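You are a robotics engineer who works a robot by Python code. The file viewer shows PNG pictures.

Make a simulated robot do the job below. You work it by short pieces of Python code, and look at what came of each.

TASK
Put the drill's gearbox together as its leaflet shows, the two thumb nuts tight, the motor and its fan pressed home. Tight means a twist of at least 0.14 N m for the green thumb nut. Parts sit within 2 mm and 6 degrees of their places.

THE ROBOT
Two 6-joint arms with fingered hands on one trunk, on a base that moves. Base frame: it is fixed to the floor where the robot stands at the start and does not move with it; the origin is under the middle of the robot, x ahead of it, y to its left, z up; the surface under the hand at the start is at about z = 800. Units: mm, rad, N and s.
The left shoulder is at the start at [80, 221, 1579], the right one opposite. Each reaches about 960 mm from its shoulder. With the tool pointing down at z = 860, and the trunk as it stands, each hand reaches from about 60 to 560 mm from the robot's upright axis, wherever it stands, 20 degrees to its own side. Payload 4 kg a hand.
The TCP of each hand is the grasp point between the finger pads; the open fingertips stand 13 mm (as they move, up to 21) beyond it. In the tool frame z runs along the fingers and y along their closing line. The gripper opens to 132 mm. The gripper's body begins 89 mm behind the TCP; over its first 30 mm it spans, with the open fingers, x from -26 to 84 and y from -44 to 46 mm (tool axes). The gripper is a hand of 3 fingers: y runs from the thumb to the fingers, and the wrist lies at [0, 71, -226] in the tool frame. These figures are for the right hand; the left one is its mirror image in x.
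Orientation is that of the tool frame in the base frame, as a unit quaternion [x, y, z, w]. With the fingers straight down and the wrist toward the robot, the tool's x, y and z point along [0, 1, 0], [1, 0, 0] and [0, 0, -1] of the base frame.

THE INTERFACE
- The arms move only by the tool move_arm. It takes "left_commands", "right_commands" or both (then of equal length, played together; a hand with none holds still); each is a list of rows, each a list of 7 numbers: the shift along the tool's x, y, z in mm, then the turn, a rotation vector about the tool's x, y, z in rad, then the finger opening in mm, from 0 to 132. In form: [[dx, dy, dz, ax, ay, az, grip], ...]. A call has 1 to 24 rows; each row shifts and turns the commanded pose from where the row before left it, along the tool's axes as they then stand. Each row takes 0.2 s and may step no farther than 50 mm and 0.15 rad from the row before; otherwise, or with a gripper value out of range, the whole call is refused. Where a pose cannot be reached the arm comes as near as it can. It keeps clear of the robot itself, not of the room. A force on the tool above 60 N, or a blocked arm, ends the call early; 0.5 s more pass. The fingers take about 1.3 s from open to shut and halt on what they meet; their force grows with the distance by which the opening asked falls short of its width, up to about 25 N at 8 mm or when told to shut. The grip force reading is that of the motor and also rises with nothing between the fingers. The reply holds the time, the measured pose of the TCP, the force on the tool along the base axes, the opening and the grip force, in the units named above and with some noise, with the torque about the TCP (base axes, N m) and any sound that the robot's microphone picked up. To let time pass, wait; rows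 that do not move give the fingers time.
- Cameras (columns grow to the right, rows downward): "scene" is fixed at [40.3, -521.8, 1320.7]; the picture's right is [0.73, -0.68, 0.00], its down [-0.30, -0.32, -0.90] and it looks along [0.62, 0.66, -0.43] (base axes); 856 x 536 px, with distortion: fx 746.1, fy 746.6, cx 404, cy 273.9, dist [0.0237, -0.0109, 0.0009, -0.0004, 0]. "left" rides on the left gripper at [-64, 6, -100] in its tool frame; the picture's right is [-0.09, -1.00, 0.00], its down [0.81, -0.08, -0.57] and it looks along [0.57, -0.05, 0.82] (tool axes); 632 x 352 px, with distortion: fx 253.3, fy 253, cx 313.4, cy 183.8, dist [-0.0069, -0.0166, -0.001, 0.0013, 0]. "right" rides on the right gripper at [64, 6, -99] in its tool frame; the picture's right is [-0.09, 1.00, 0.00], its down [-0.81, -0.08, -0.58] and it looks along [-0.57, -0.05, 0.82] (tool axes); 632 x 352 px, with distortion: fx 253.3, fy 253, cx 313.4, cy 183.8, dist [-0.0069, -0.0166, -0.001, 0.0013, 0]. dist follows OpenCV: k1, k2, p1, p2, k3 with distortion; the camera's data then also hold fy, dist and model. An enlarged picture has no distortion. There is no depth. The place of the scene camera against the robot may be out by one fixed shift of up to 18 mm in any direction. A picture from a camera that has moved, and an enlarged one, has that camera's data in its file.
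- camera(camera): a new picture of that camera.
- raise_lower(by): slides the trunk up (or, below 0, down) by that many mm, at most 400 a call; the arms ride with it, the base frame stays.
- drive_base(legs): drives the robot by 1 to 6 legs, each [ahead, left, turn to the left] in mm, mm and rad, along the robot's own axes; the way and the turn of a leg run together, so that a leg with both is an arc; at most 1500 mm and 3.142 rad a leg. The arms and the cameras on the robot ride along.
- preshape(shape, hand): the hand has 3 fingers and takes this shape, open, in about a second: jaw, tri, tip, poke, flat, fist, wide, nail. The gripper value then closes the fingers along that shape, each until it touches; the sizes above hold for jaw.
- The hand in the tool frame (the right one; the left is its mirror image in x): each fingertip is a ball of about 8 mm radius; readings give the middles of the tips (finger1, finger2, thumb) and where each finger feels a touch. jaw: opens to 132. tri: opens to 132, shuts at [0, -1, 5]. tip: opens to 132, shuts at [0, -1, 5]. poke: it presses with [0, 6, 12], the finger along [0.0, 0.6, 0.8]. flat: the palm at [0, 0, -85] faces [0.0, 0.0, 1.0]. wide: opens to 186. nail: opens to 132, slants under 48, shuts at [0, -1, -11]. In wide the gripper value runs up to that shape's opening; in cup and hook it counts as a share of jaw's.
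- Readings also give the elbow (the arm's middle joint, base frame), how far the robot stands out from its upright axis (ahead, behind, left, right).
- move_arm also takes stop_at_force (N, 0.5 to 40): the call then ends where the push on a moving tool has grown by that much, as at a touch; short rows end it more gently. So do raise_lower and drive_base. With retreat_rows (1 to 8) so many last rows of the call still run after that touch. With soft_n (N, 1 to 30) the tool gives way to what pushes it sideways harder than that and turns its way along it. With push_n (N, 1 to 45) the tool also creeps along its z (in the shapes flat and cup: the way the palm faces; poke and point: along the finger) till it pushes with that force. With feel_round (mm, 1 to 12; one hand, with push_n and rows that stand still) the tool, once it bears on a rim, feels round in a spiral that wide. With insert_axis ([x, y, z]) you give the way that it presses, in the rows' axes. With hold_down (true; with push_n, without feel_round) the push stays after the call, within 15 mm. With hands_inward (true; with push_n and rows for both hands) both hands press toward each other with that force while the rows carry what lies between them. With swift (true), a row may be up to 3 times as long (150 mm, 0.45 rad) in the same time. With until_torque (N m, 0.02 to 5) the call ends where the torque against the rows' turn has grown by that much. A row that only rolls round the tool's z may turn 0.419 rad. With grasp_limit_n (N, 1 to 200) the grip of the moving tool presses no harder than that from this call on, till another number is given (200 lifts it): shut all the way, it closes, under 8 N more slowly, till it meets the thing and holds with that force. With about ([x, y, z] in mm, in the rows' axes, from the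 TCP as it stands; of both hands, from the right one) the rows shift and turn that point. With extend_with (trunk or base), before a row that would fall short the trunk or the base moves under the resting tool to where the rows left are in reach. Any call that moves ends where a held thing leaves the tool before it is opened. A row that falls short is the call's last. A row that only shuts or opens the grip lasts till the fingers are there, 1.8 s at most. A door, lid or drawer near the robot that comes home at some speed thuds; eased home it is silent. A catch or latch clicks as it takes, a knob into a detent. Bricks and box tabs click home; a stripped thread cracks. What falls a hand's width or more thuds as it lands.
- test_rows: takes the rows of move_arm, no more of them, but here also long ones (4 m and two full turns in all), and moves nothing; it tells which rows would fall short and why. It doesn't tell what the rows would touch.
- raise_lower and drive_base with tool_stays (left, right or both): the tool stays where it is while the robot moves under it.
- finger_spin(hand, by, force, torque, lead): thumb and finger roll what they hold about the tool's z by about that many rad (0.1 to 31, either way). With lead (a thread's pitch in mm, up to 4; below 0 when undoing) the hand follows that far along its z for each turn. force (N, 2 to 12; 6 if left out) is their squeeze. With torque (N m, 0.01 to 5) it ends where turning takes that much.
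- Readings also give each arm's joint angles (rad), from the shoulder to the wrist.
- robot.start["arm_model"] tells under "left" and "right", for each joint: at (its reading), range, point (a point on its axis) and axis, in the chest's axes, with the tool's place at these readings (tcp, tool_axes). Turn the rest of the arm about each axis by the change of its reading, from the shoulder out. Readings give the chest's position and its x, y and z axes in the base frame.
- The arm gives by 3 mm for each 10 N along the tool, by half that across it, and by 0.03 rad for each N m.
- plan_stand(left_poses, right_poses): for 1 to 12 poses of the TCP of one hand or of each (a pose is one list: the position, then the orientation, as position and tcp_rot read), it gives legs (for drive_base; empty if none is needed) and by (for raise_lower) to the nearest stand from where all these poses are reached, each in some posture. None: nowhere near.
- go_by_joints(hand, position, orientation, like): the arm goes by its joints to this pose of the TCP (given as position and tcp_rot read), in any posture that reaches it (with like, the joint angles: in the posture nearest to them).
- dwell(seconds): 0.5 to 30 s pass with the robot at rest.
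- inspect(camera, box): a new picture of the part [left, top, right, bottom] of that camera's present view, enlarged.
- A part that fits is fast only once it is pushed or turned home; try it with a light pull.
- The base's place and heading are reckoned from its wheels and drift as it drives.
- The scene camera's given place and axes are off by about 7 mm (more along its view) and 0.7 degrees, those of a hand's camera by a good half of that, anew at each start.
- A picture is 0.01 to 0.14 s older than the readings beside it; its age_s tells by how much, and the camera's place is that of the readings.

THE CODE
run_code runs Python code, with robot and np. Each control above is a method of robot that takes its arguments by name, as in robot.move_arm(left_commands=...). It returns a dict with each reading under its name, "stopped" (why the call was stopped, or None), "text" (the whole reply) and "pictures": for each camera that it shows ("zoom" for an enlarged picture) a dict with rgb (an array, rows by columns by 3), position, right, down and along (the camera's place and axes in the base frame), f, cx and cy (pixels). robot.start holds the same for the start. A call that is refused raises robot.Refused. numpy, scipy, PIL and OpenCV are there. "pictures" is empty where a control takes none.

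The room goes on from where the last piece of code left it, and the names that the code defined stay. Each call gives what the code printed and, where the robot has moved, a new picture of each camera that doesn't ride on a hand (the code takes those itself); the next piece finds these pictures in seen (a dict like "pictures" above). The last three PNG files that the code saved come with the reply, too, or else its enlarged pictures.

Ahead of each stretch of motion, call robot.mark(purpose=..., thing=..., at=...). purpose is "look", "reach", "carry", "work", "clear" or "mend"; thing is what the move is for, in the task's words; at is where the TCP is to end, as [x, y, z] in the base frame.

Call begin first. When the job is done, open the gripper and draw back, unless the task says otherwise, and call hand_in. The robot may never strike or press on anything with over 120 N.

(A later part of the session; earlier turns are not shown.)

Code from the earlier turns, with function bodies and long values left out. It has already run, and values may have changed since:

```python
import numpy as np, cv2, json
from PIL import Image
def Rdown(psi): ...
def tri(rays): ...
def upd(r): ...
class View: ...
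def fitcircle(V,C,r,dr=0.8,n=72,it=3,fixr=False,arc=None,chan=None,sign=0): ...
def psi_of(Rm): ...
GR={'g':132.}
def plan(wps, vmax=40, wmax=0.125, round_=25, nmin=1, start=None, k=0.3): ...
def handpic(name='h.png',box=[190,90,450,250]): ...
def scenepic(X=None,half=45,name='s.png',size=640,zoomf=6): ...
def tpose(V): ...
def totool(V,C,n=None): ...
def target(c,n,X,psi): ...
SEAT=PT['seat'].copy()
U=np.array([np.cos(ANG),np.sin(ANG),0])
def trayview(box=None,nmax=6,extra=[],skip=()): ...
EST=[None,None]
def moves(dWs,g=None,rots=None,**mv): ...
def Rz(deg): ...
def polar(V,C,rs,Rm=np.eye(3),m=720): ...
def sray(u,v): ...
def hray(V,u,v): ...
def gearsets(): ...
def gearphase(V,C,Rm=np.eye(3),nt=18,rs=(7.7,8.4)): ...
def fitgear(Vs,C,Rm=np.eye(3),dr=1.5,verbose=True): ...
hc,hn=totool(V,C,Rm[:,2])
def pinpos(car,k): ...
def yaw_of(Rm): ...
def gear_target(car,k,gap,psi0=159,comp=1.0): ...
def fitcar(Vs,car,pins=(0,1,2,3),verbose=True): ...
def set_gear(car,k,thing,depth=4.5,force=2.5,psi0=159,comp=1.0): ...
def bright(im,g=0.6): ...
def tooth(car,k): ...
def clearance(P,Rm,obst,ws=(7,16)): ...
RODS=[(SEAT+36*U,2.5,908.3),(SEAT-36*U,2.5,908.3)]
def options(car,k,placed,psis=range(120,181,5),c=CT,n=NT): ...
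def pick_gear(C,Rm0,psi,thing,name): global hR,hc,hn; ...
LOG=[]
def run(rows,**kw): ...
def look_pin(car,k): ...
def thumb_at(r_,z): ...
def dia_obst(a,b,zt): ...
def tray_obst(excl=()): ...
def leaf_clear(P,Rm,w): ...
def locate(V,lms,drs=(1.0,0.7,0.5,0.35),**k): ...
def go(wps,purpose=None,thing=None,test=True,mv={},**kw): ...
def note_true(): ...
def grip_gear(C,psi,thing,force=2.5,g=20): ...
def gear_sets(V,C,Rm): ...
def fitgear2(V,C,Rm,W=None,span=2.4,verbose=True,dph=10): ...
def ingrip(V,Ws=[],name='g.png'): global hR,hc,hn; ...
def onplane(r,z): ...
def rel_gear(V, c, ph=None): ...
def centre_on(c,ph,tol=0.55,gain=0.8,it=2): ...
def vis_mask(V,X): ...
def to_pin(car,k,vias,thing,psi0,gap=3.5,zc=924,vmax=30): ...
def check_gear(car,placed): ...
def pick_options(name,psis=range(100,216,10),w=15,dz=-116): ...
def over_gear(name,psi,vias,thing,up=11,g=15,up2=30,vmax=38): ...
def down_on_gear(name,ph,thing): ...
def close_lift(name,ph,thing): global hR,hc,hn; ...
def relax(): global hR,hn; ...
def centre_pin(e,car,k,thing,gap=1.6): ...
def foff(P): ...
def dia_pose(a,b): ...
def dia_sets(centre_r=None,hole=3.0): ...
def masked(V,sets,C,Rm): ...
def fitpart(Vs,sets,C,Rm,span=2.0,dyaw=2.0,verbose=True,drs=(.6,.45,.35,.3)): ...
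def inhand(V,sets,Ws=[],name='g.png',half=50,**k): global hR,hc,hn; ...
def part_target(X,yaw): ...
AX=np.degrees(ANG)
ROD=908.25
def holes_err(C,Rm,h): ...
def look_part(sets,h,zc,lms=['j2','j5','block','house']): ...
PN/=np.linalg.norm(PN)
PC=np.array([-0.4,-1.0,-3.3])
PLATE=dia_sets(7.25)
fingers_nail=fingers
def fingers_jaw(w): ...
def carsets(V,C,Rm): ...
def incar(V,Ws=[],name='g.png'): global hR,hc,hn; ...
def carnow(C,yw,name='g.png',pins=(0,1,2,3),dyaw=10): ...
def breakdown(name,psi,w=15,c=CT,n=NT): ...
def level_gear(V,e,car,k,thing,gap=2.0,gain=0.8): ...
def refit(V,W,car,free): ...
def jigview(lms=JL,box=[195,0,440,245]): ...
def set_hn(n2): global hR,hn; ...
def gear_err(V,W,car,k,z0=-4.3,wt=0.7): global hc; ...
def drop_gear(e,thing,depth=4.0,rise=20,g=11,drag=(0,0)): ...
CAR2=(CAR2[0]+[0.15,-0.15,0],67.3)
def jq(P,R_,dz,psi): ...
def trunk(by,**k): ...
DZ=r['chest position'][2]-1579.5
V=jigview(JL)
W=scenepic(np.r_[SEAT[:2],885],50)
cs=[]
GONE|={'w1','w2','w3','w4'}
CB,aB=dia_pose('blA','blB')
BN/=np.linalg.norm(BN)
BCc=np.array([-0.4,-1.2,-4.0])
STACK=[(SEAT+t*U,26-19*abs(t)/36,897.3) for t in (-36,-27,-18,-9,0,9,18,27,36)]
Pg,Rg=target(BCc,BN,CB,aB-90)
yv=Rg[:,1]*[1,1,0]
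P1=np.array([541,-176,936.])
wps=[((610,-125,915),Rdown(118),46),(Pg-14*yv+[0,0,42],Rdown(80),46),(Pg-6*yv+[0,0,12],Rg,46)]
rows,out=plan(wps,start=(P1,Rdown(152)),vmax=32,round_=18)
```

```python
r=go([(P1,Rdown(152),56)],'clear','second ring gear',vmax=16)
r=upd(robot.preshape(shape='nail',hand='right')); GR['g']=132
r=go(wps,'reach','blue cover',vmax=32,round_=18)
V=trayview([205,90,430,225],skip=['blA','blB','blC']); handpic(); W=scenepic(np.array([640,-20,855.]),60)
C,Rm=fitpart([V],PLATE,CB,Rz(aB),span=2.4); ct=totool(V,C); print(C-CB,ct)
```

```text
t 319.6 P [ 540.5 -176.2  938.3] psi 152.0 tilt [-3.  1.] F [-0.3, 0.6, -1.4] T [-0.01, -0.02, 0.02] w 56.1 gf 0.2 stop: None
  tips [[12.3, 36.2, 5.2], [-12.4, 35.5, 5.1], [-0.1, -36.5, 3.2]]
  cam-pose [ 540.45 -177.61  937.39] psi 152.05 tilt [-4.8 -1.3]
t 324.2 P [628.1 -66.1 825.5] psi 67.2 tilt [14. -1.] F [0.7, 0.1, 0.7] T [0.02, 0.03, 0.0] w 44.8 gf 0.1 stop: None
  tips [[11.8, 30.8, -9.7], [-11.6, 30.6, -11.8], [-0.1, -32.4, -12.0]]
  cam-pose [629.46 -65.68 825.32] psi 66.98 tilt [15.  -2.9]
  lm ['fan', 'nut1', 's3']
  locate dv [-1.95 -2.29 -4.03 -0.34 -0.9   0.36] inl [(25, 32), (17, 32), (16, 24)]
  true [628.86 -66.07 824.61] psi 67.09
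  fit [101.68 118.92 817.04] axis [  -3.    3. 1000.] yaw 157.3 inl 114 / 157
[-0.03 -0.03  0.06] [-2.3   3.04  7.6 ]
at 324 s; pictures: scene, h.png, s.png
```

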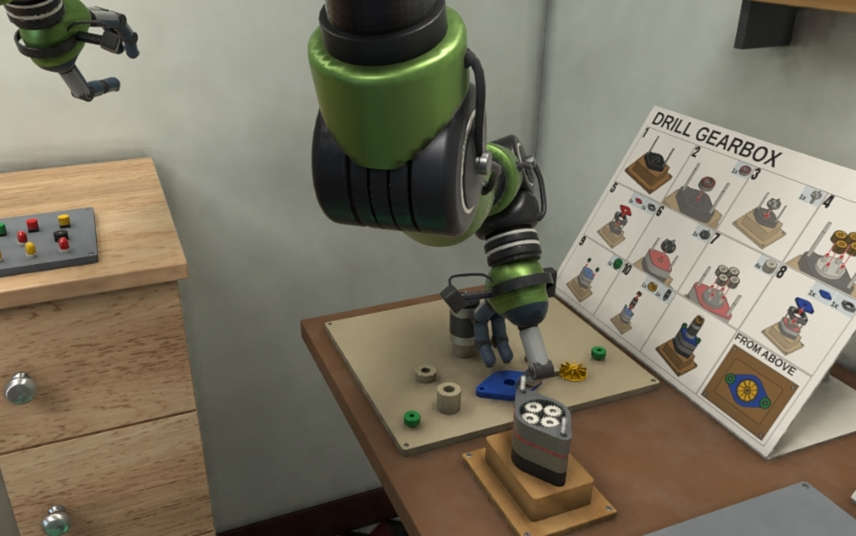

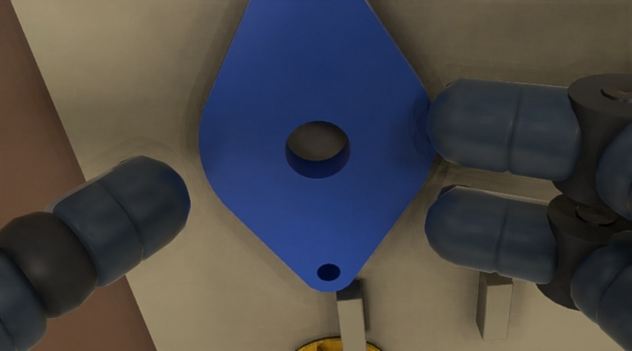

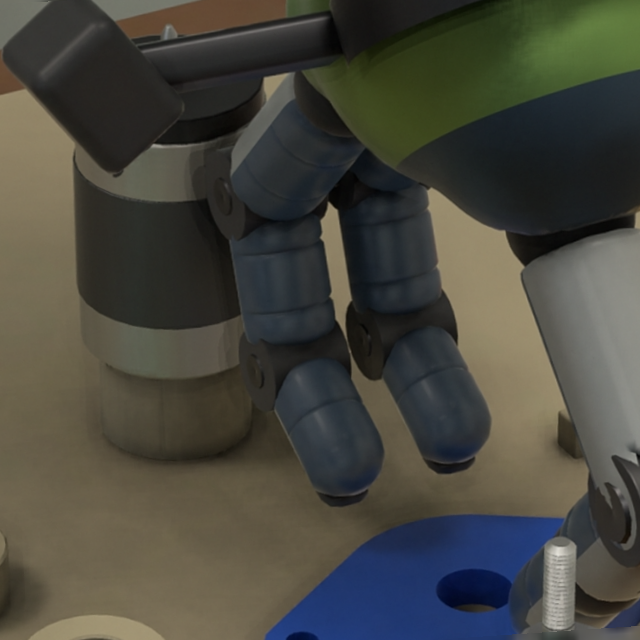

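```python
Pt,Rt=EST; d=Rt@(ct-np.array([-0.4,-0.8,-4.0])); print(d)
robot.mark(purpose='reach',thing='blue cover',at=[float(x) for x in Pt+d])
r=moves([d*[.45,.45,.2],d*[.4,.4,.3],d*[.1,.1,.28],d*[0,0,.18]],g=46,stop_at_force=2)
V=View('right').grab([205,70,430,235]); handpic()
C,Rm=fitpart([V],PLATE,CB,Rz(aB),span=2.4); ct=totool(V,C); print(ct,yaw_of(Rm)-90-psi_of(tpose(V)[1])); EST[0]=CB-EST[1]@ct
```

```text
[  3.27   2.92 -11.56]
t 325.6 P [630.7 -66.1 815.5] psi 67.2 tilt [16. -1.] F [0.0, -1.1, -0.7] T [0.0, -0.02, 0.01] w 44.8 gf 0.0 stop: None
  tips [[11.8, 30.8, -9.7], [-11.6, 30.6, -11.8], [-0.1, -32.4, -12.0]]
  cam-pose [631.57 -66.25 814.61] psi 67.13 tilt [12.9 -3.2]
  fit [102.41 117.94 817.38] axis [  -0.    0. 1000.] yaw 157.3 inl 131 / 156
[-0.77  1.65 -2.76] 0.17814080864508242
at 326 s; pictures: scene, h.png
```

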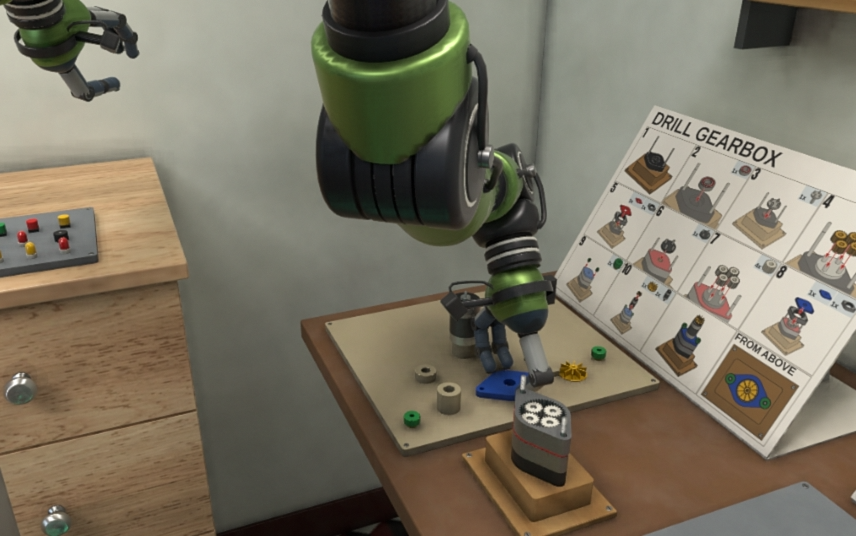

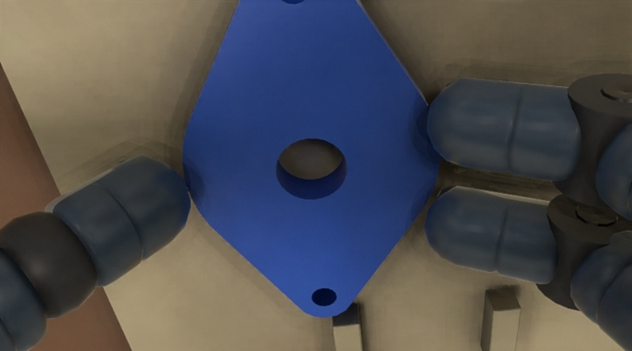

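```python
d=EST[1]@(ct-np.array([-0.4,-0.6,-4.1]))
r=moves([d*[.6,.6,.3],d*[.4,.4,.7]],g=46)
V=View('right').grab([205,70,430,235]); C,Rm=fitpart([V],PLATE,CB,Rz(aB),span=2.4); ct=totool(V,C); print(ct); EST[0]=CB-EST[1]@ct
if ct[2]<-3.3:
    r=run([[0,0,0,0,0,0,0]],grasp_limit_n=8); GONE|={'blA','blB','blC'}
    robot.mark(purpose='carry',thing='blue cover',at=[float(x) for x in EST[0]+[-1.5,-4,14]])
    r=moves([(0,0,1.5),(-0.3,-0.8,3),(-0.6,-1.5,4.5),(-0.6,-1.7,5)])
    V=View('right').grab([205,70,430,235]); handpic()
    hc=np.array([-0.4,-1.5,-4.0]); hR=EST[1].T@Rz(aB); C,Rm=inhand(V,PLATE)
```

```text
t 326.3 P [632.5 -63.9 814.4] psi 67.2 tilt [16. -1.] F [0.1, 0.1, 0.4] T [-0.01, 0.01, 0.01] w 44.8 gf 0.0 stop: None
  tips [[11.8, 30.8, -9.7], [-11.6, 30.6, -11.8], [-0.1, -32.4, -12.0]]
  cam-pose [633.28 -63.74 814.01] psi 67.01 tilt [14.2 -3.9]
  fit [102.4  118.94 817.44] axis [  -0.   -1. 1000.] yaw 157.2 inl 140 / 160
[ 0.23 -0.4  -3.44]
t 327.3 P [632.6 -64.2 814. ] psi 67.2 tilt [14. -1.] F [-0.4, -0.5, 0.3] T [0.02, -0.02, -0.01] w 33.2 gf 7.5 stop: None
  tips [[12.2, 24.5, -12.4], [-12.2, 23.0, -12.0], [0.0, -24.0, -12.6]]
  > right_mean force: [-0.08, -0.07, 0.82]
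  cam-pose [633.35 -63.23 813.89] psi 67.02 tilt [14.1 -3.6]
t 328.1 P [632.  -64.  815.3] psi 67.2 tilt [14. -1.] F [-0.4, -0.8, 2.8] T [-0.01, 0.03, 0.0] w 16.4 gf 0.1 stop: stopped in row 1 (right hand): the held thing left the tool; the commanded pose is now the measured one
  tips [[12.1, 15.5, -11.7], [-11.9, 16.5, -11.4], [0.0, -16.9, -12.2]]
  > right_touch: [[10.8, 14.7, -2.5], [-13.0, 15.4, -3.0], [0.2, -14.2, -3.1]]
  > stopped in row 1 (right hand): the held thing left the tool; the commanded pose is now the measured one
  cam-pose [634.   -63.58 815.04] psi 67.08 tilt [14.  -2.8]
  fit [103.84 117.93 821.11] axis [ 23. -47. 999.] yaw 158.9 inl 12 / 141
  in hand [-0.87 -1.16 -6.09] [ -36.  -20. -999.]
at 328 s; pictures: scene, h.png, g.png
```

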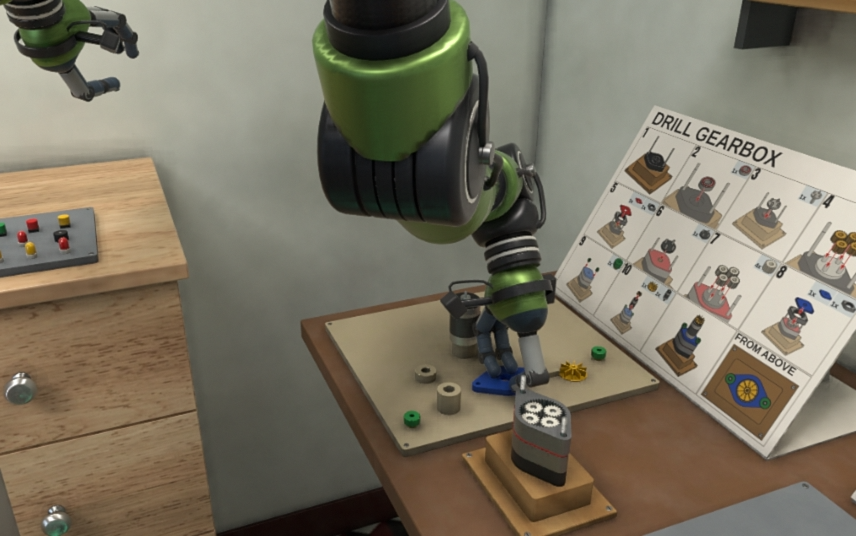

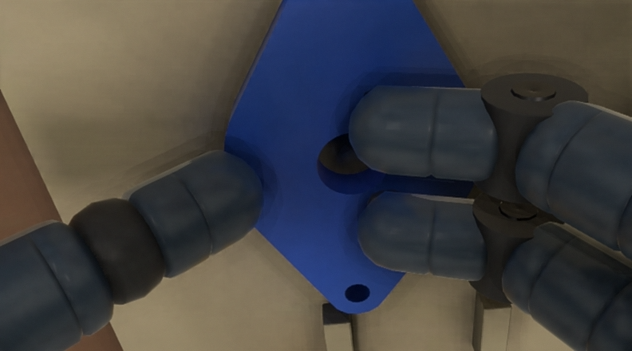

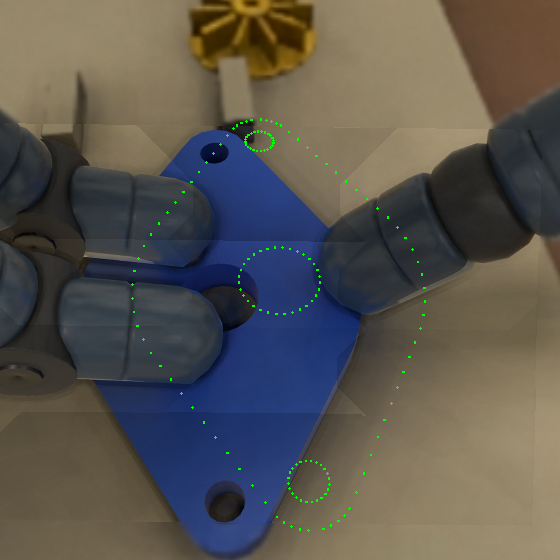

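```python
GONE-={'blA','blB','blC'}
C,Rm=fitpart([V],PLATE,CB+8.5*yv,Rz(aB),span=3,dyaw=6); print(totool(V,C)); CB2=np.r_[C[:2],817.0]; aB2=yaw_of(Rm)
d=-yv*13
robot.mark(purpose='mend',thing='blue cover',at=[float(x) for x in EST[0]+d])
r=moves([d*f for f in (.08,.16,.2,.2,.18,.12,.06)],g=16.4,push_n=5)
V=trayview([205,70,445,235],skip=['blA','blB','blC']); handpic()
for s_ in (0,-6,-13):
    C,Rm=fitpart([V],PLATE,CB2+s_*yv,Rz(aB2),span=3.3,dyaw=4); print(s_,C-CB,totool(V,C))
```

```text
fit [107.69 128.5  817.85] axis [   1.   -2. 1000.] yaw 156.7 inl 107 / 131
[-0.32 10.03 -2.67]
t 329.7 P [629.1 -74.5 814.2] psi 67.2 tilt [19. -6.] F [0.6, 1.5, 6.8] T [0.12, 0.0, 0.02] w 17.2 gf 0.0 stop: None
  tips [[11.7, 17.3, -10.7], [-12.5, 16.3, -11.6], [0.0, -16.9, -12.2]]
  > right_touch: [[11.0, 13.9, -3.1], [-12.4, 13.7, -3.6], -]
  cam-pose [629.73 -73.41 814.09] psi 67.03 tilt [19.3 -6.3]
  lm ['fan', 'nut1', 's3', 's1']
  locate dv [ 2.09  1.47 -2.31 -0.81 -0.6  -0.35] inl [(23, 32), (15, 32), (18, 32), (15, 24)]
  true [628.62 -73.56 813.91] psi 67.19
  fit [104.56 125.11 817.99] axis [ 46.  21. 999.] yaw 161.5 inl 34 / 128
0 [2.85 6.16 1.  ] [ 0.15 17.02 -3.73]
  fit [104.01 122.29 817.26] axis [  -1.   -5. 1000.] yaw 156.6 inl 105 / 135
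-6 [2.3  3.34 0.27] [-0.43 14.19 -3.07]
  fit [103.96 119.75 815.57] axis [ -25.   -7. 1000.] yaw 160.5 inl 53 / 134
-13 [ 2.25  0.8  -1.42] [-1.38 11.79 -1.42]
at 330 s; pictures: scene, h.png
```

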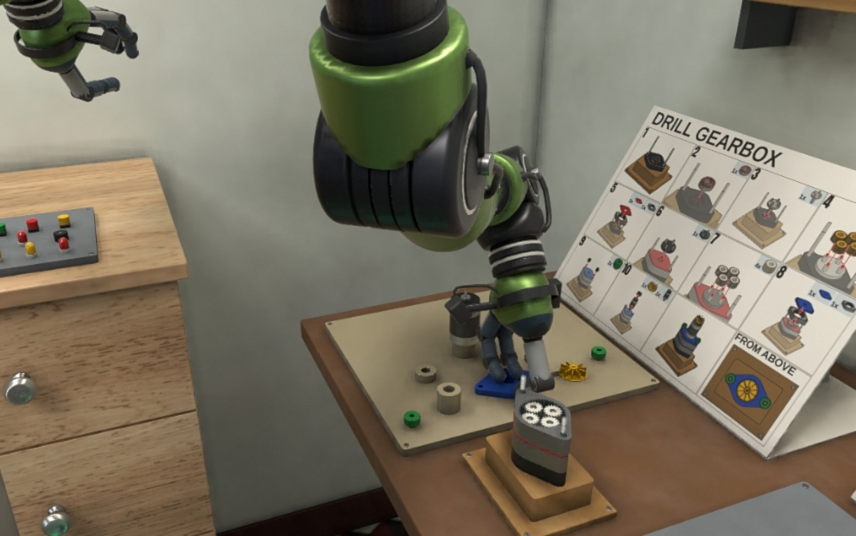

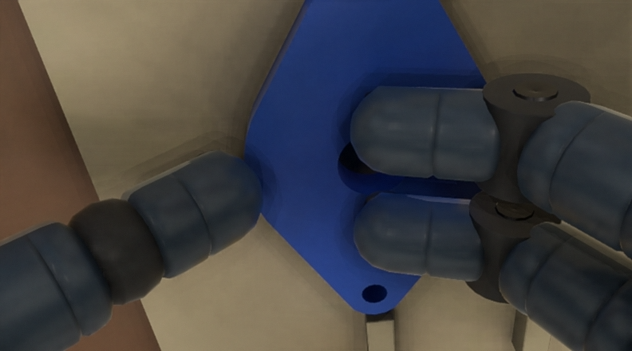

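```python
CB2=np.r_[CB[:2]+[2.3,3.34],817.0]; aB2=156.6
d=-yv*12
robot.mark(purpose='mend',thing='blue cover',at=[float(x) for x in EST[0]+d])
r=moves([d*f for f in (.08,.16,.2,.2,.18,.12,.06)],g=16.4,push_n=5)
V=trayview([205,70,455,235],skip=['blA','blB','blC']); handpic()
def findcover(V,C0,a0,offs=(0,)):
    best=None
    for s_ in offs:
        C,Rm=fitpart([V],PLATE,C0+s_*yv,Rz(a0),span=3.3,dyaw=4,verbose=False)
        S_=masked(V,PLATE,C,Rm); P=np.concatenate([s[0] for s in S_])@Rm.T+C; N=np.concatenate([s[1] for s in S_])@Rm.T
        sc_=np.minimum(np.linalg.norm(np.sqrt(V.sample(P+0.2*N)+4)-np.sqrt(V.sample(P-0.2*N)+4),axis=-1),2).mean()
        if best is None or sc_>best[0]: best=(sc_,C,Rm)
    print('cover',best[1]-CB,'yaw %.1f score %.2f'%(yaw_of(best[2]),best[0]),'in tool',totool(V,best[1])); return best[1],best[2]
C,Rm=findcover(V,CB2,aB2,(0,-4,-8,-12))
```

```text
t 331.5 P [624.5 -84.5 815.3] psi 67.2 tilt [18. -4.] F [0.0, 1.7, 6.1] T [0.06, -0.04, 0.0] w 15.7 gf 0.1 stop: None
  tips [[12.0, 16.2, -11.2], [-12.5, 16.3, -11.6], [0.0, -16.9, -12.2]]
  > right_touch: [[11.6, 12.4, -3.2], [-12.0, 13.1, -3.1], -]
  cam-pose [624.46 -86.64 814.73] psi 67.04 tilt [17.9 -4.5]
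  lm ['fan', 'nut1', 's3']
  locate dv [-1.27 -1.66 -4.11  0.64 -1.82 -0.55] inl [(23, 32), (16, 29), (13, 24)]
  true [623.2  -85.46 814.24] psi 67.18
cover [-1.58 -5.56  0.23] yaw 156.6 score 1.78 in tool [-0.7  17.53 -2.72]
at 332 s; pictures: scene, h.png
```

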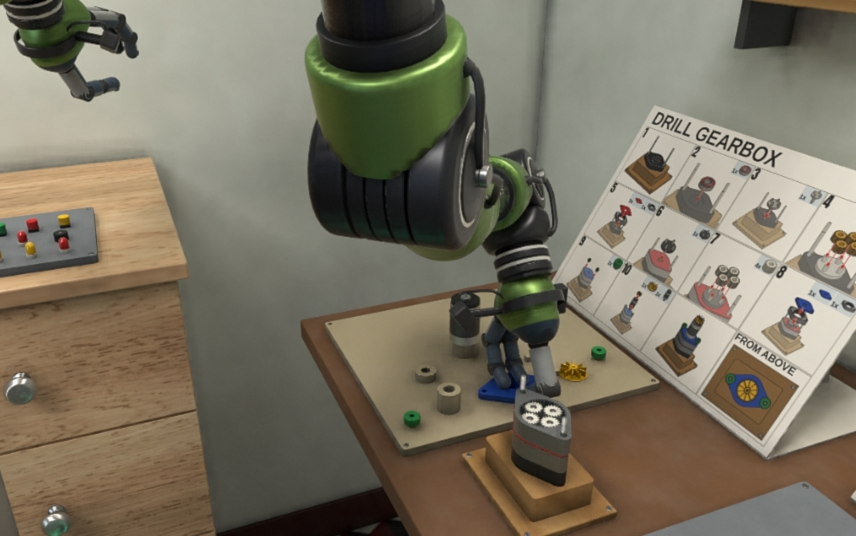

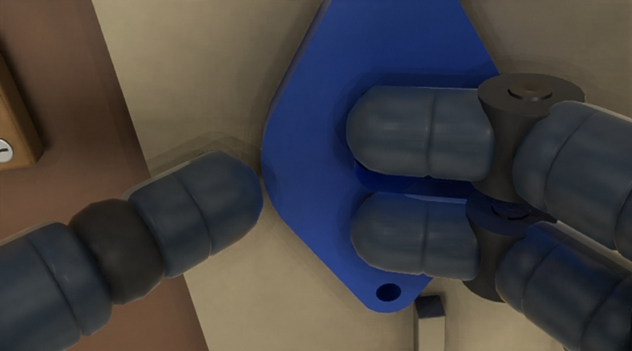

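```python
CB2=np.r_[C[:2],817.0]; aB2=156.6
BN=np.array([0,-0.012,-1]); BN/=np.linalg.norm(BN); BCc=np.array([-0.4,-1.2,-5.2])
Pg,Rg=target(BCc,BN,CB2,aB2-90); print(Pg,[round(clearance(Pg+[0,0,u],Rg,tray_obst(['blA']),(46,)),1) for u in (0,6,12)])
EST[0]=EST[0]-[0,0,1.8]
r=go([(EST[0]+[0.5,1,10],EST[1],30),(Pg+[0,0,9],Rg,46),(Pg+[0,0,5.5],Rg,46)],'mend','blue cover',vmax=8,round_=3)
V=View('right').grab([205,70,440,235]); C,Rm=findcover(V,CB2,aB2); ct=totool(V,C); EST[0]=CB2-EST[1]@ct; handpic()
```

```text
[630.71 -68.41 811.79] [np.float64(8.2), np.float64(8.2), np.float64(8.2)]
t 333.0 P [629.3 -70.  817.2] psi 66.6 tilt [-7.  4.] F [-0.9, -0.5, 0.1] T [-0.01, 0.0, 0.0] w 45.1 gf 0.0 stop: None
  tips [[11.9, 30.8, -11.1], [-12.1, 30.7, -10.9], [-0.2, -32.0, -11.9]]
  cam-pose [629.91 -70.02 815.15] psi 66.65 tilt [-7.3  4.9]
cover [-0.89 -6.27 -1.25] yaw 156.6 score 1.96 in tool [-1.41  0.28 -0.59]
at 333 s; pictures: scene, h.png
```

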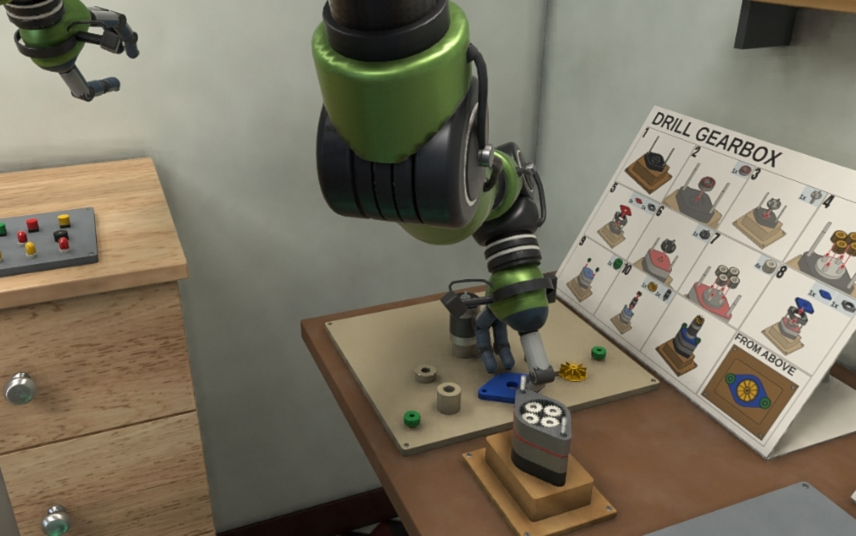

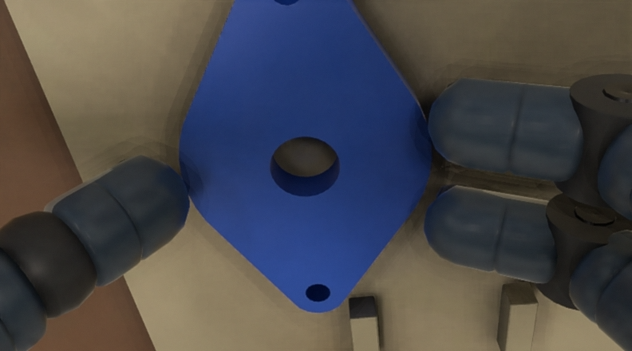

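```python
d=EST[1]@(ct-BCc); robot.mark(purpose='reach',thing='blue cover',at=[float(x) for x in EST[0]+d])
r=moves([d*[.6,.6,.15],d*[.4,.4,.45],d*[0,0,.4]],g=46,stop_at_force=2.5)
V=View('right').grab([205,70,440,235]); C,Rm=findcover(V,CB2,aB2); ct=totool(V,C); EST[0]=CB2-EST[1]@ct
```

```text
t 334.0 P [631.6 -67.8 811.9] psi 66.6 tilt [-7.  4.] F [-0.4, -1.2, -0.9] T [-0.03, -0.02, 0.03] w 44.9 gf 0.0 stop: None
  tips [[11.9, 30.8, -11.1], [-12.1, 30.7, -10.9], [-0.2, -32.0, -11.9]]
  cam-pose [632.89 -68.83 812.71] psi 66.60 tilt [-7.9  5.9]
cover [-0.27 -5.69  1.  ] yaw 156.6 score 1.89 in tool [ 0.52 -1.26 -5.26]
at 334 s; pictures: scene, 2296_zoom.png, 2297_zoom.png, 2298_zoom.png
```

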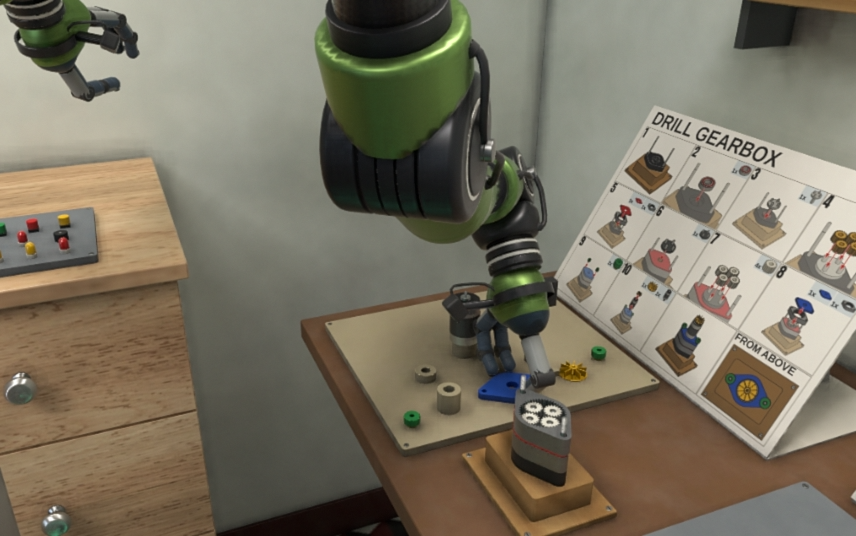

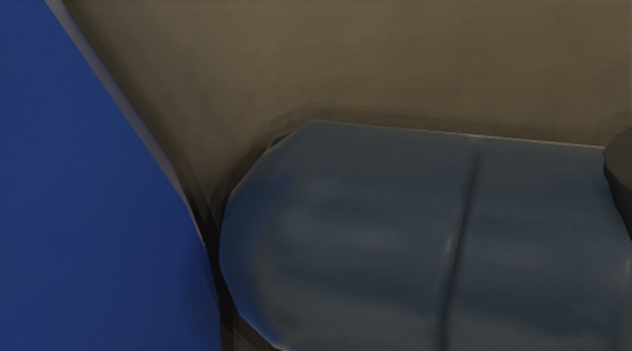

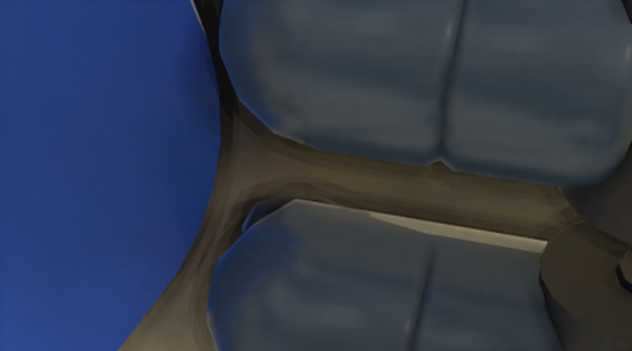

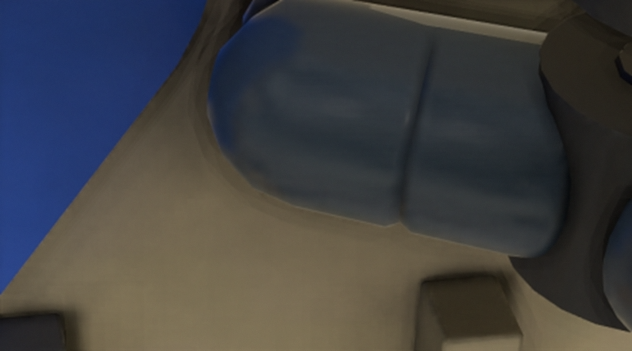

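```python
r=run([[0,0,0,0,0,0,30]],grasp_limit_n=6)
if r['right_width']>34.5 and r['right_finger_force']>3:
    GONE|={'blA','blB','blC'}
    robot.mark(purpose='carry',thing='blue cover',at=[float(x) for x in EST[0]+[-1.5,-4,14]])
    r=moves([(0,0,1.5),(-0.3,-0.8,3),(-0.6,-1.5,4.5),(-0.6,-1.7,5)])
V=View('right').grab([205,70,430,235]); handpic()
hc=np.array([0,-1.5,-4.8]); hR=EST[1].T@Rz(aB2); C,Rm=inhand(V,PLATE)
```

```text
t 335.0 P [631.4 -69.4 813.5] psi 66.6 tilt [-7.  4.] F [0.2, 0.6, 2.0] T [-0.07, 0.02, 0.01] w 37.5 gf 6.0 stop: None
  tips [[11.7, 26.9, -11.1], [-12.3, 26.9, -10.9], [-0.3, -27.6, -12.1]]
  > right_mean force: [0.04, 0.2, 1.5]
  > right_touch: [[8.0, 23.1, -4.9], [-7.2, 23.4, -2.6], [2.2, -26.0, -2.7]]
  cam-pose [631.84 -69.06 812.68] psi 66.56 tilt [-8.8  5.2]
t 336.4 P [630.8 -73.  826.5] psi 66.6 tilt [-9.  4.] F [-0.9, -0.5, -0.5] T [0.03, -0.02, -0.01] w 37.2 gf 6.1 stop: None
  tips [[11.7, 26.9, -11.1], [-12.3, 26.9, -10.9], [-0.3, -27.6, -12.1]]
  > right_touch: [[8.4, 23.7, -4.6], [-7.2, 22.6, -3.1], [2.2, -27.3, -2.2]]
  cam-pose [630.24 -72.16 825.54] psi 66.55 tilt [-8.8  4.1]
  fit [ 98.77 109.78 830.12] axis [  -6.  -23. 1000.] yaw 156.8 inl 129 / 148
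  in hand [ 0.46 -1.4  -4.56] [  -4.  -33. -999.]
at 336 s; pictures: scene, h.png, g.png
```

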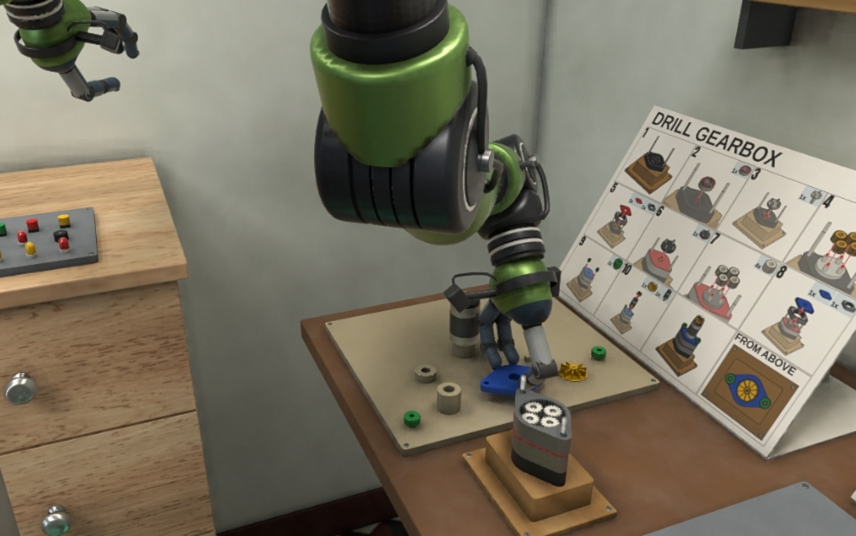

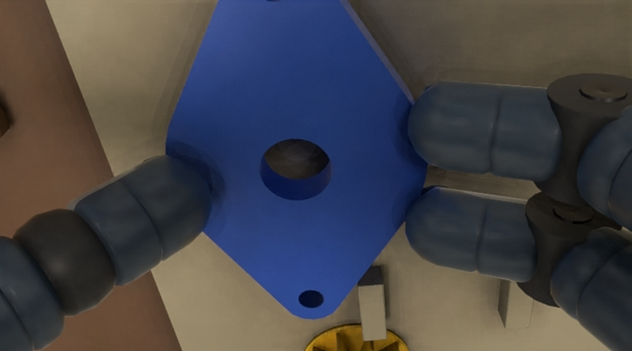

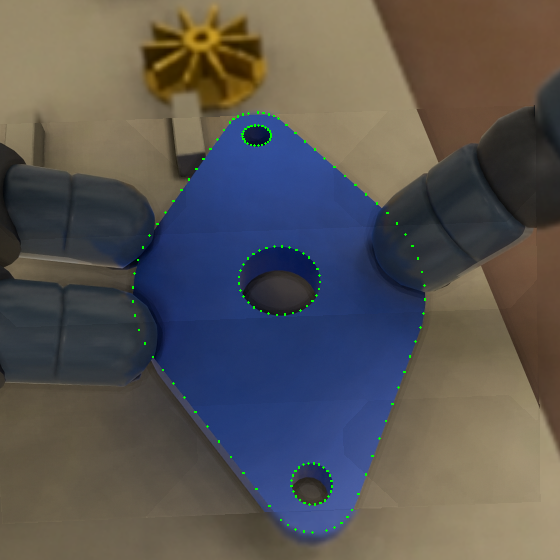

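```python
Pg,Rg=part_target(np.r_[SEAT[:2]+[-1.5,0.5],ROD+8+7],AX+180); print(Pg,psi_of(Rg))
Rt_=lambda p: target(hc,hn,[0,0,0],p)[1]
wps=[((627,-86,858),Rt_(84),30),((610,-122,925),Rt_(122),30),((Pg[0]+6,Pg[1]+4,934),Rg,30),(Pg,Rg,30)]
r=go(wps,'carry','blue cover',vmax=30,round_=16)
V,W,C,Rm=look_part(PLATE,8,920,lms=['j2','j5','j1','j4','block'])
```

```text
[ 528.   -181.61  918.65] 158.87367781085263
t 340.5 P [ 529.7 -181.7  920.8] psi 158.7 tilt [-11. -30.] F [-0.5, 0.2, -0.5] T [0.03, 0.03, -0.01] w 37.6 gf 6.1 stop: None
  tips [[11.7, 26.9, -11.1], [-12.3, 26.9, -10.9], [-0.3, -27.6, -12.1]]
  > right_touch: [[7.7, 23.6, -2.8], [-6.6, 23.1, -2.4], [3.5, -27.5, -2.0]]
  cam-pose [ 530.45 -180.81  920.1 ] psi 158.73 tilt [-12.  -29.5]
  locate dv [-0.49  1.47  0.07  0.56  0.11 -0.74] inl [(17, 24), (0, 0), (0, 0), (0, 0), (44, 49)]
  true [ 529.66 -180.73  920.78] psi 158.77
  fit [  0.19   1.6  924.91] axis [  -0.    1. 1000.] yaw -111.1 inl 242 / 296
  in hand [ 0.25 -1.34 -4.1 ] [   -1.   -30. -1000.]
  holes vs rods [array([-25.62, -65.63,   8.71]), array([26.01, 68.8 ,  8.62])]
at 340 s; pictures: scene, g.png
```

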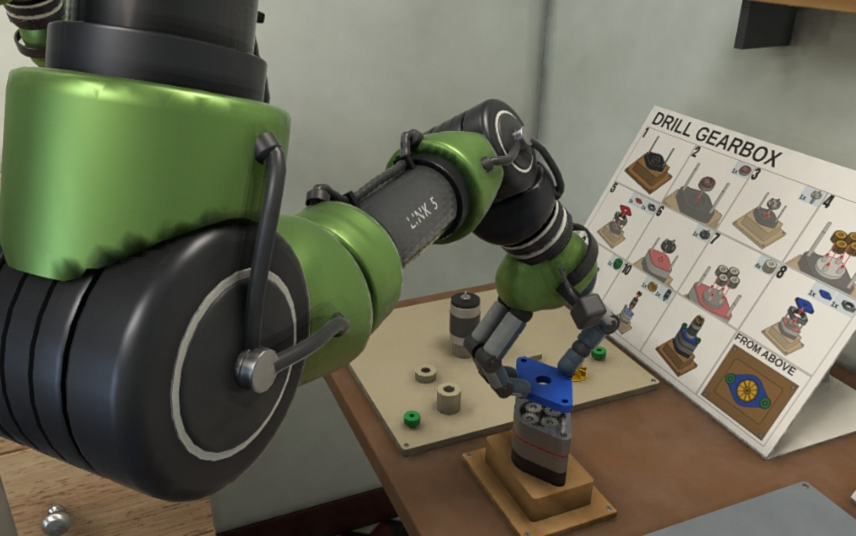

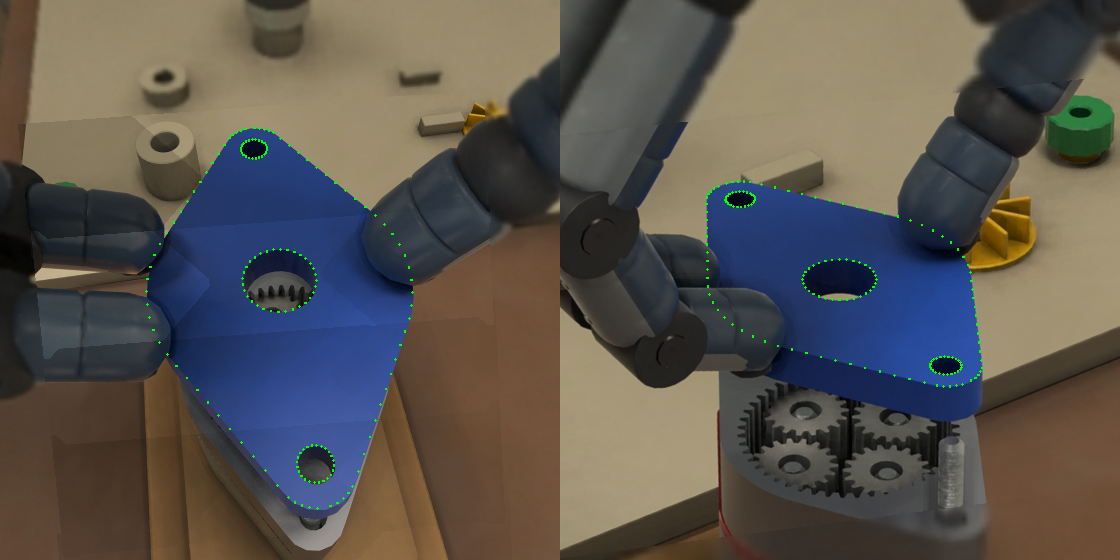

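```python
hR=hR@Rz(180)
d=np.array([-0.2,-1.5,-6.5]); robot.mark(purpose='carry',thing='blue cover',at=[float(x) for x in EST[0]+d])
r=moves([d*[.45,.45,.3],d*[.4,.4,.4],d*[.15,.15,.3]])
V,W,C,Rm=look_part(PLATE,8,918,lms=['j2','j5','j1','j4','block'])
```

```text
t 341.5 P [ 530.  -181.7  913.2] psi 158.7 tilt [-11. -30.] F [-0.4, 0.5, 0.4] T [0.0, -0.02, 0.01] w 37.6 gf 6.2 stop: None
  tips [[11.7, 26.9, -11.1], [-12.3, 26.9, -10.9], [-0.3, -27.6, -12.1]]
  > right_touch: [[8.4, 22.8, -3.2], [-7.3, 23.2, -2.8], [2.6, -27.3, -1.5]]
  cam-pose [ 530.52 -182.02  913.49] psi 158.68 tilt [-12.9 -30.8]
  locate dv [-0.46  2.26  0.22  0.82  0.12  0.1 ] inl [(18, 24), (0, 0), (0, 0), (0, 0), (45, 51)]
  true [ 529.65 -181.36  913.48] psi 158.75
  fit [  0.22   0.96 917.48] axis [   3.   -1. 1000.] yaw 68.9 inl 242 / 298
  in hand [ 0.25 -1.37 -3.96] [   0.  -35. -999.]
  holes vs rods [array([0.28, 0.94, 1.23]), array([0.11, 1.  , 1.23])]
at 342 s; pictures: scene, g.png
```

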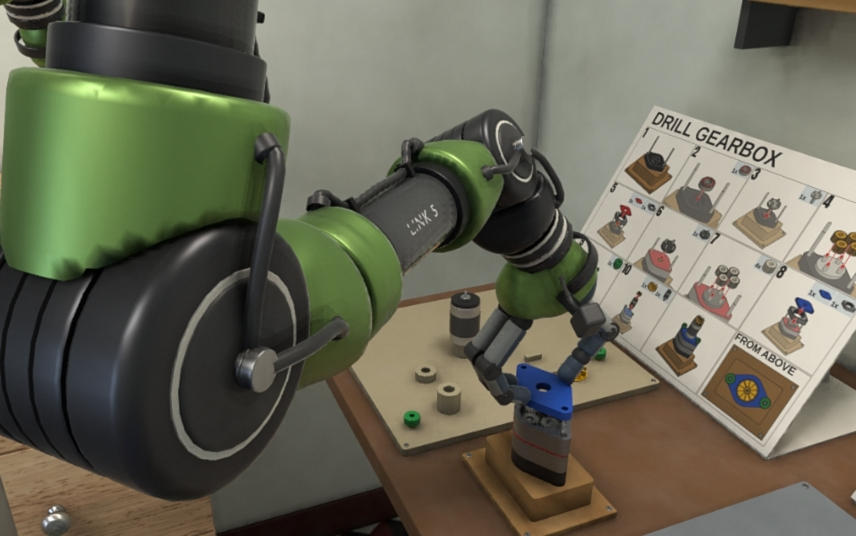

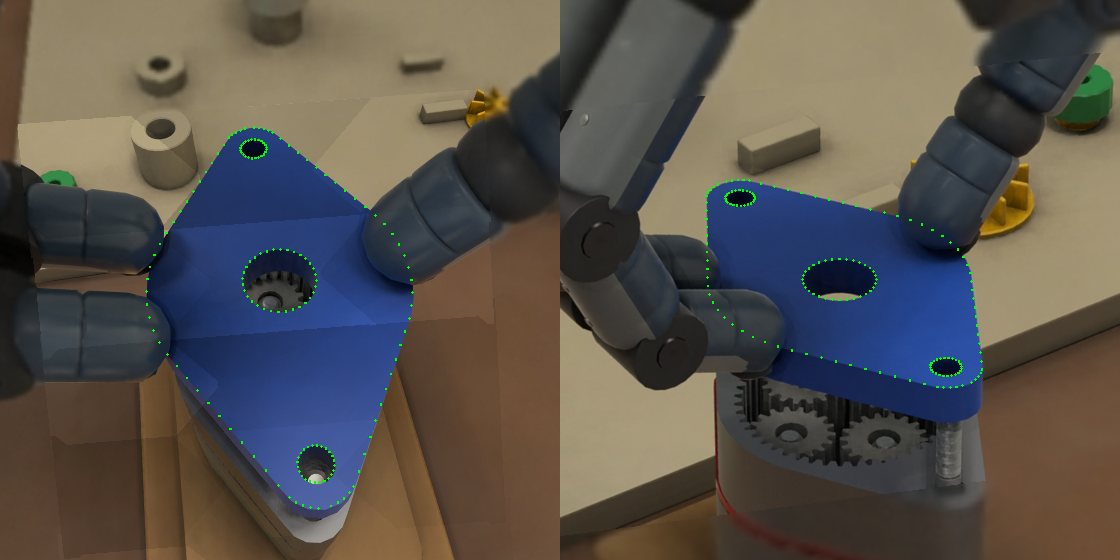

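```python
ds=[(-0.1,-0.55,0),(-0.1,-0.5,-0.3),(0,0,-0.9),(0,0,-1.2),(0,0,-1.8),(0,0,-3),(0,0,-4),(0,0,-3.5),(0,0,-2.5),(0,0,-1.5),(0,0,-1.0),(0,0,-0.6)]
print(np.sum(ds,0)); robot.mark(purpose='carry',thing='blue cover',at=[float(x) for x in EST[0]+np.sum(ds,0)])
r=moves(ds,stop_at_force=3)
V,W,C,Rm=look_part(PLATE,8,EST[0][2],lms=['j2','j5','j1','j4','block'])
```

```text
[ -0.2   -1.05 -20.3 ]
t 343.3 P [ 529.3 -184.   909.5] psi 158.7 tilt [-12. -28.] F [1.1, 1.1, -0.4] T [0.0, 0.02, 0.07] w 37.2 gf 5.8 stop: stopped in row 7 (right hand): the force on the tool changed by as much as was asked; the commanded pose now lies on the row's line, as far along as the tool got
  tips [[11.7, 26.9, -11.1], [-12.3, 26.9, -10.9], [-0.3, -27.6, -12.1]]
  > right_touch: [[7.8, 22.7, -3.3], [-6.9, 23.1, -3.8], [3.1, -27.1, -2.5]]
  > stopped in row 7 (right hand): the force on the tool changed by as much as was asked; the commanded pose now lies on the row's line, as far along as the tool got
  cam-pose [ 529.26 -184.14  909.97] psi 158.69 tilt [-13.  -30.2]
  locate dv [-1.85  1.76 -0.15  0.38  0.84 -0.  ] inl [(18, 24), (6, 6), (0, 0), (0, 0), (45, 50)]
  true [ 529.11 -183.09  910.55] psi 158.76
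  fit [ -0.32  -0.74 914.46] axis [   6.    3. 1000.] yaw 69.0 inl 198 / 298
  in hand [ 0.22 -1.36 -3.87] [  -6.  -36. -999.]
  holes vs rods [array([-0.32, -0.78, -1.98]), array([-0.41, -0.75, -1.61])]
at 343 s; pictures: scene, g.png
```

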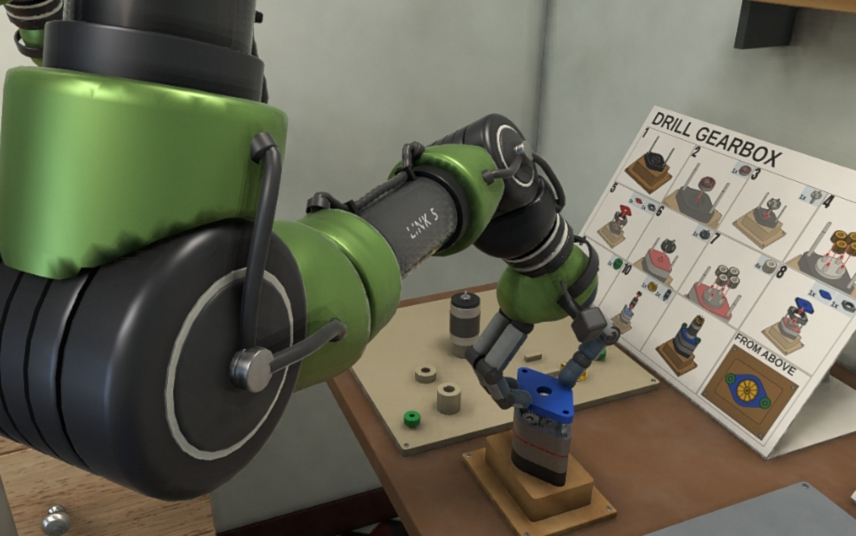

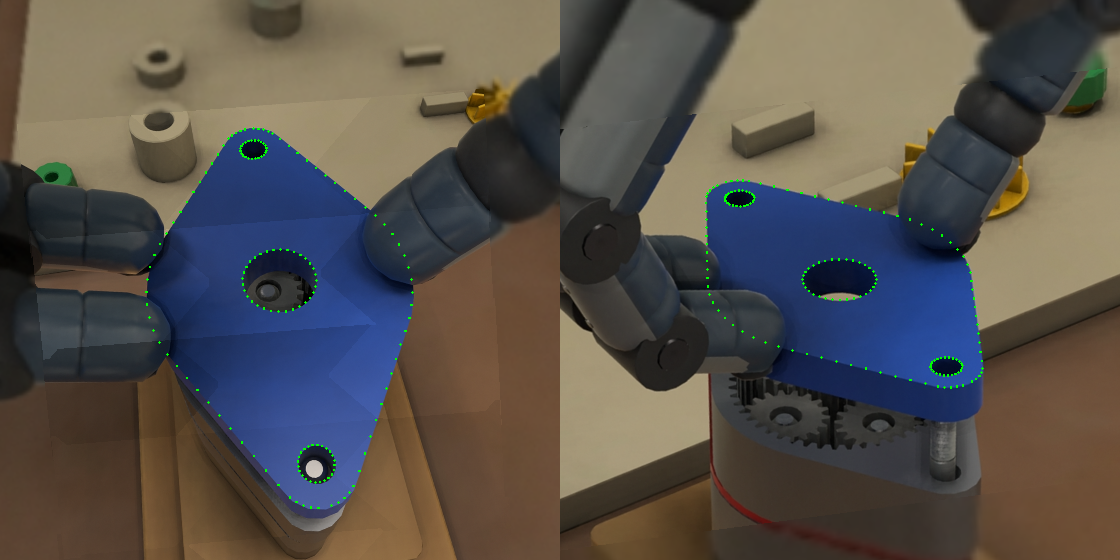

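```python
ds=[(0.3,0.7,-0.3),(0.05,0.15,-1.5),(0,0,-2.5),(0,0,-3.5),(0,0,-3.5),(0,0,-2.5),(0,0,-1.7),(0,0,-1.1),(0,0,-0.7)]
print(np.sum(ds,0)); robot.mark(purpose='carry',thing='blue cover',at=[float(x) for x in EST[0]+np.sum(ds,0)])
r=moves(ds,stop_at_force=4)
V,W,C,Rm=look_part(PLATE,8,EST[0][2],lms=['j2','j5','j1','j4','block'])
```

```text
[  0.35   0.85 -17.3 ]
t 345.5 P [ 530.5 -183.3  893.4] psi 158.7 tilt [-12. -28.] F [-0.1, 0.3, 0.3] T [-0.04, 0.0, 0.02] w 37.1 gf 4.7 stop: None
  tips [[11.7, 26.9, -11.1], [-12.0, 26.9, -10.4], [-0.3, -27.6, -12.1]]
  > right_touch: [[8.0, 23.2, -3.0], [-7.3, 22.7, -3.6], [0.2, -27.3, -2.8]]
  cam-pose [ 530.63 -183.84  892.56] psi 158.62 tilt [-12.7 -29.1]
  locate dv [-0.48  1.61 -1.85  1.21  1.24  0.07] inl [(17, 24), (0, 0), (13, 17), (0, 1), (43, 44)]
  true [ 529.87 -182.22  893.2 ] psi 158.76
  fit [  0.34  -0.03 897.37] axis [  -3.   -6. 1000.] yaw 69.1 inl 230 / 296
  in hand [ 0.4  -1.33 -4.13] [   7.  -31. -999.]
  holes vs rods [array([  0.34,   0.03, -18.65]), array([  0.39,   0.01, -19.11])]
at 346 s; pictures: scene, g.png
```

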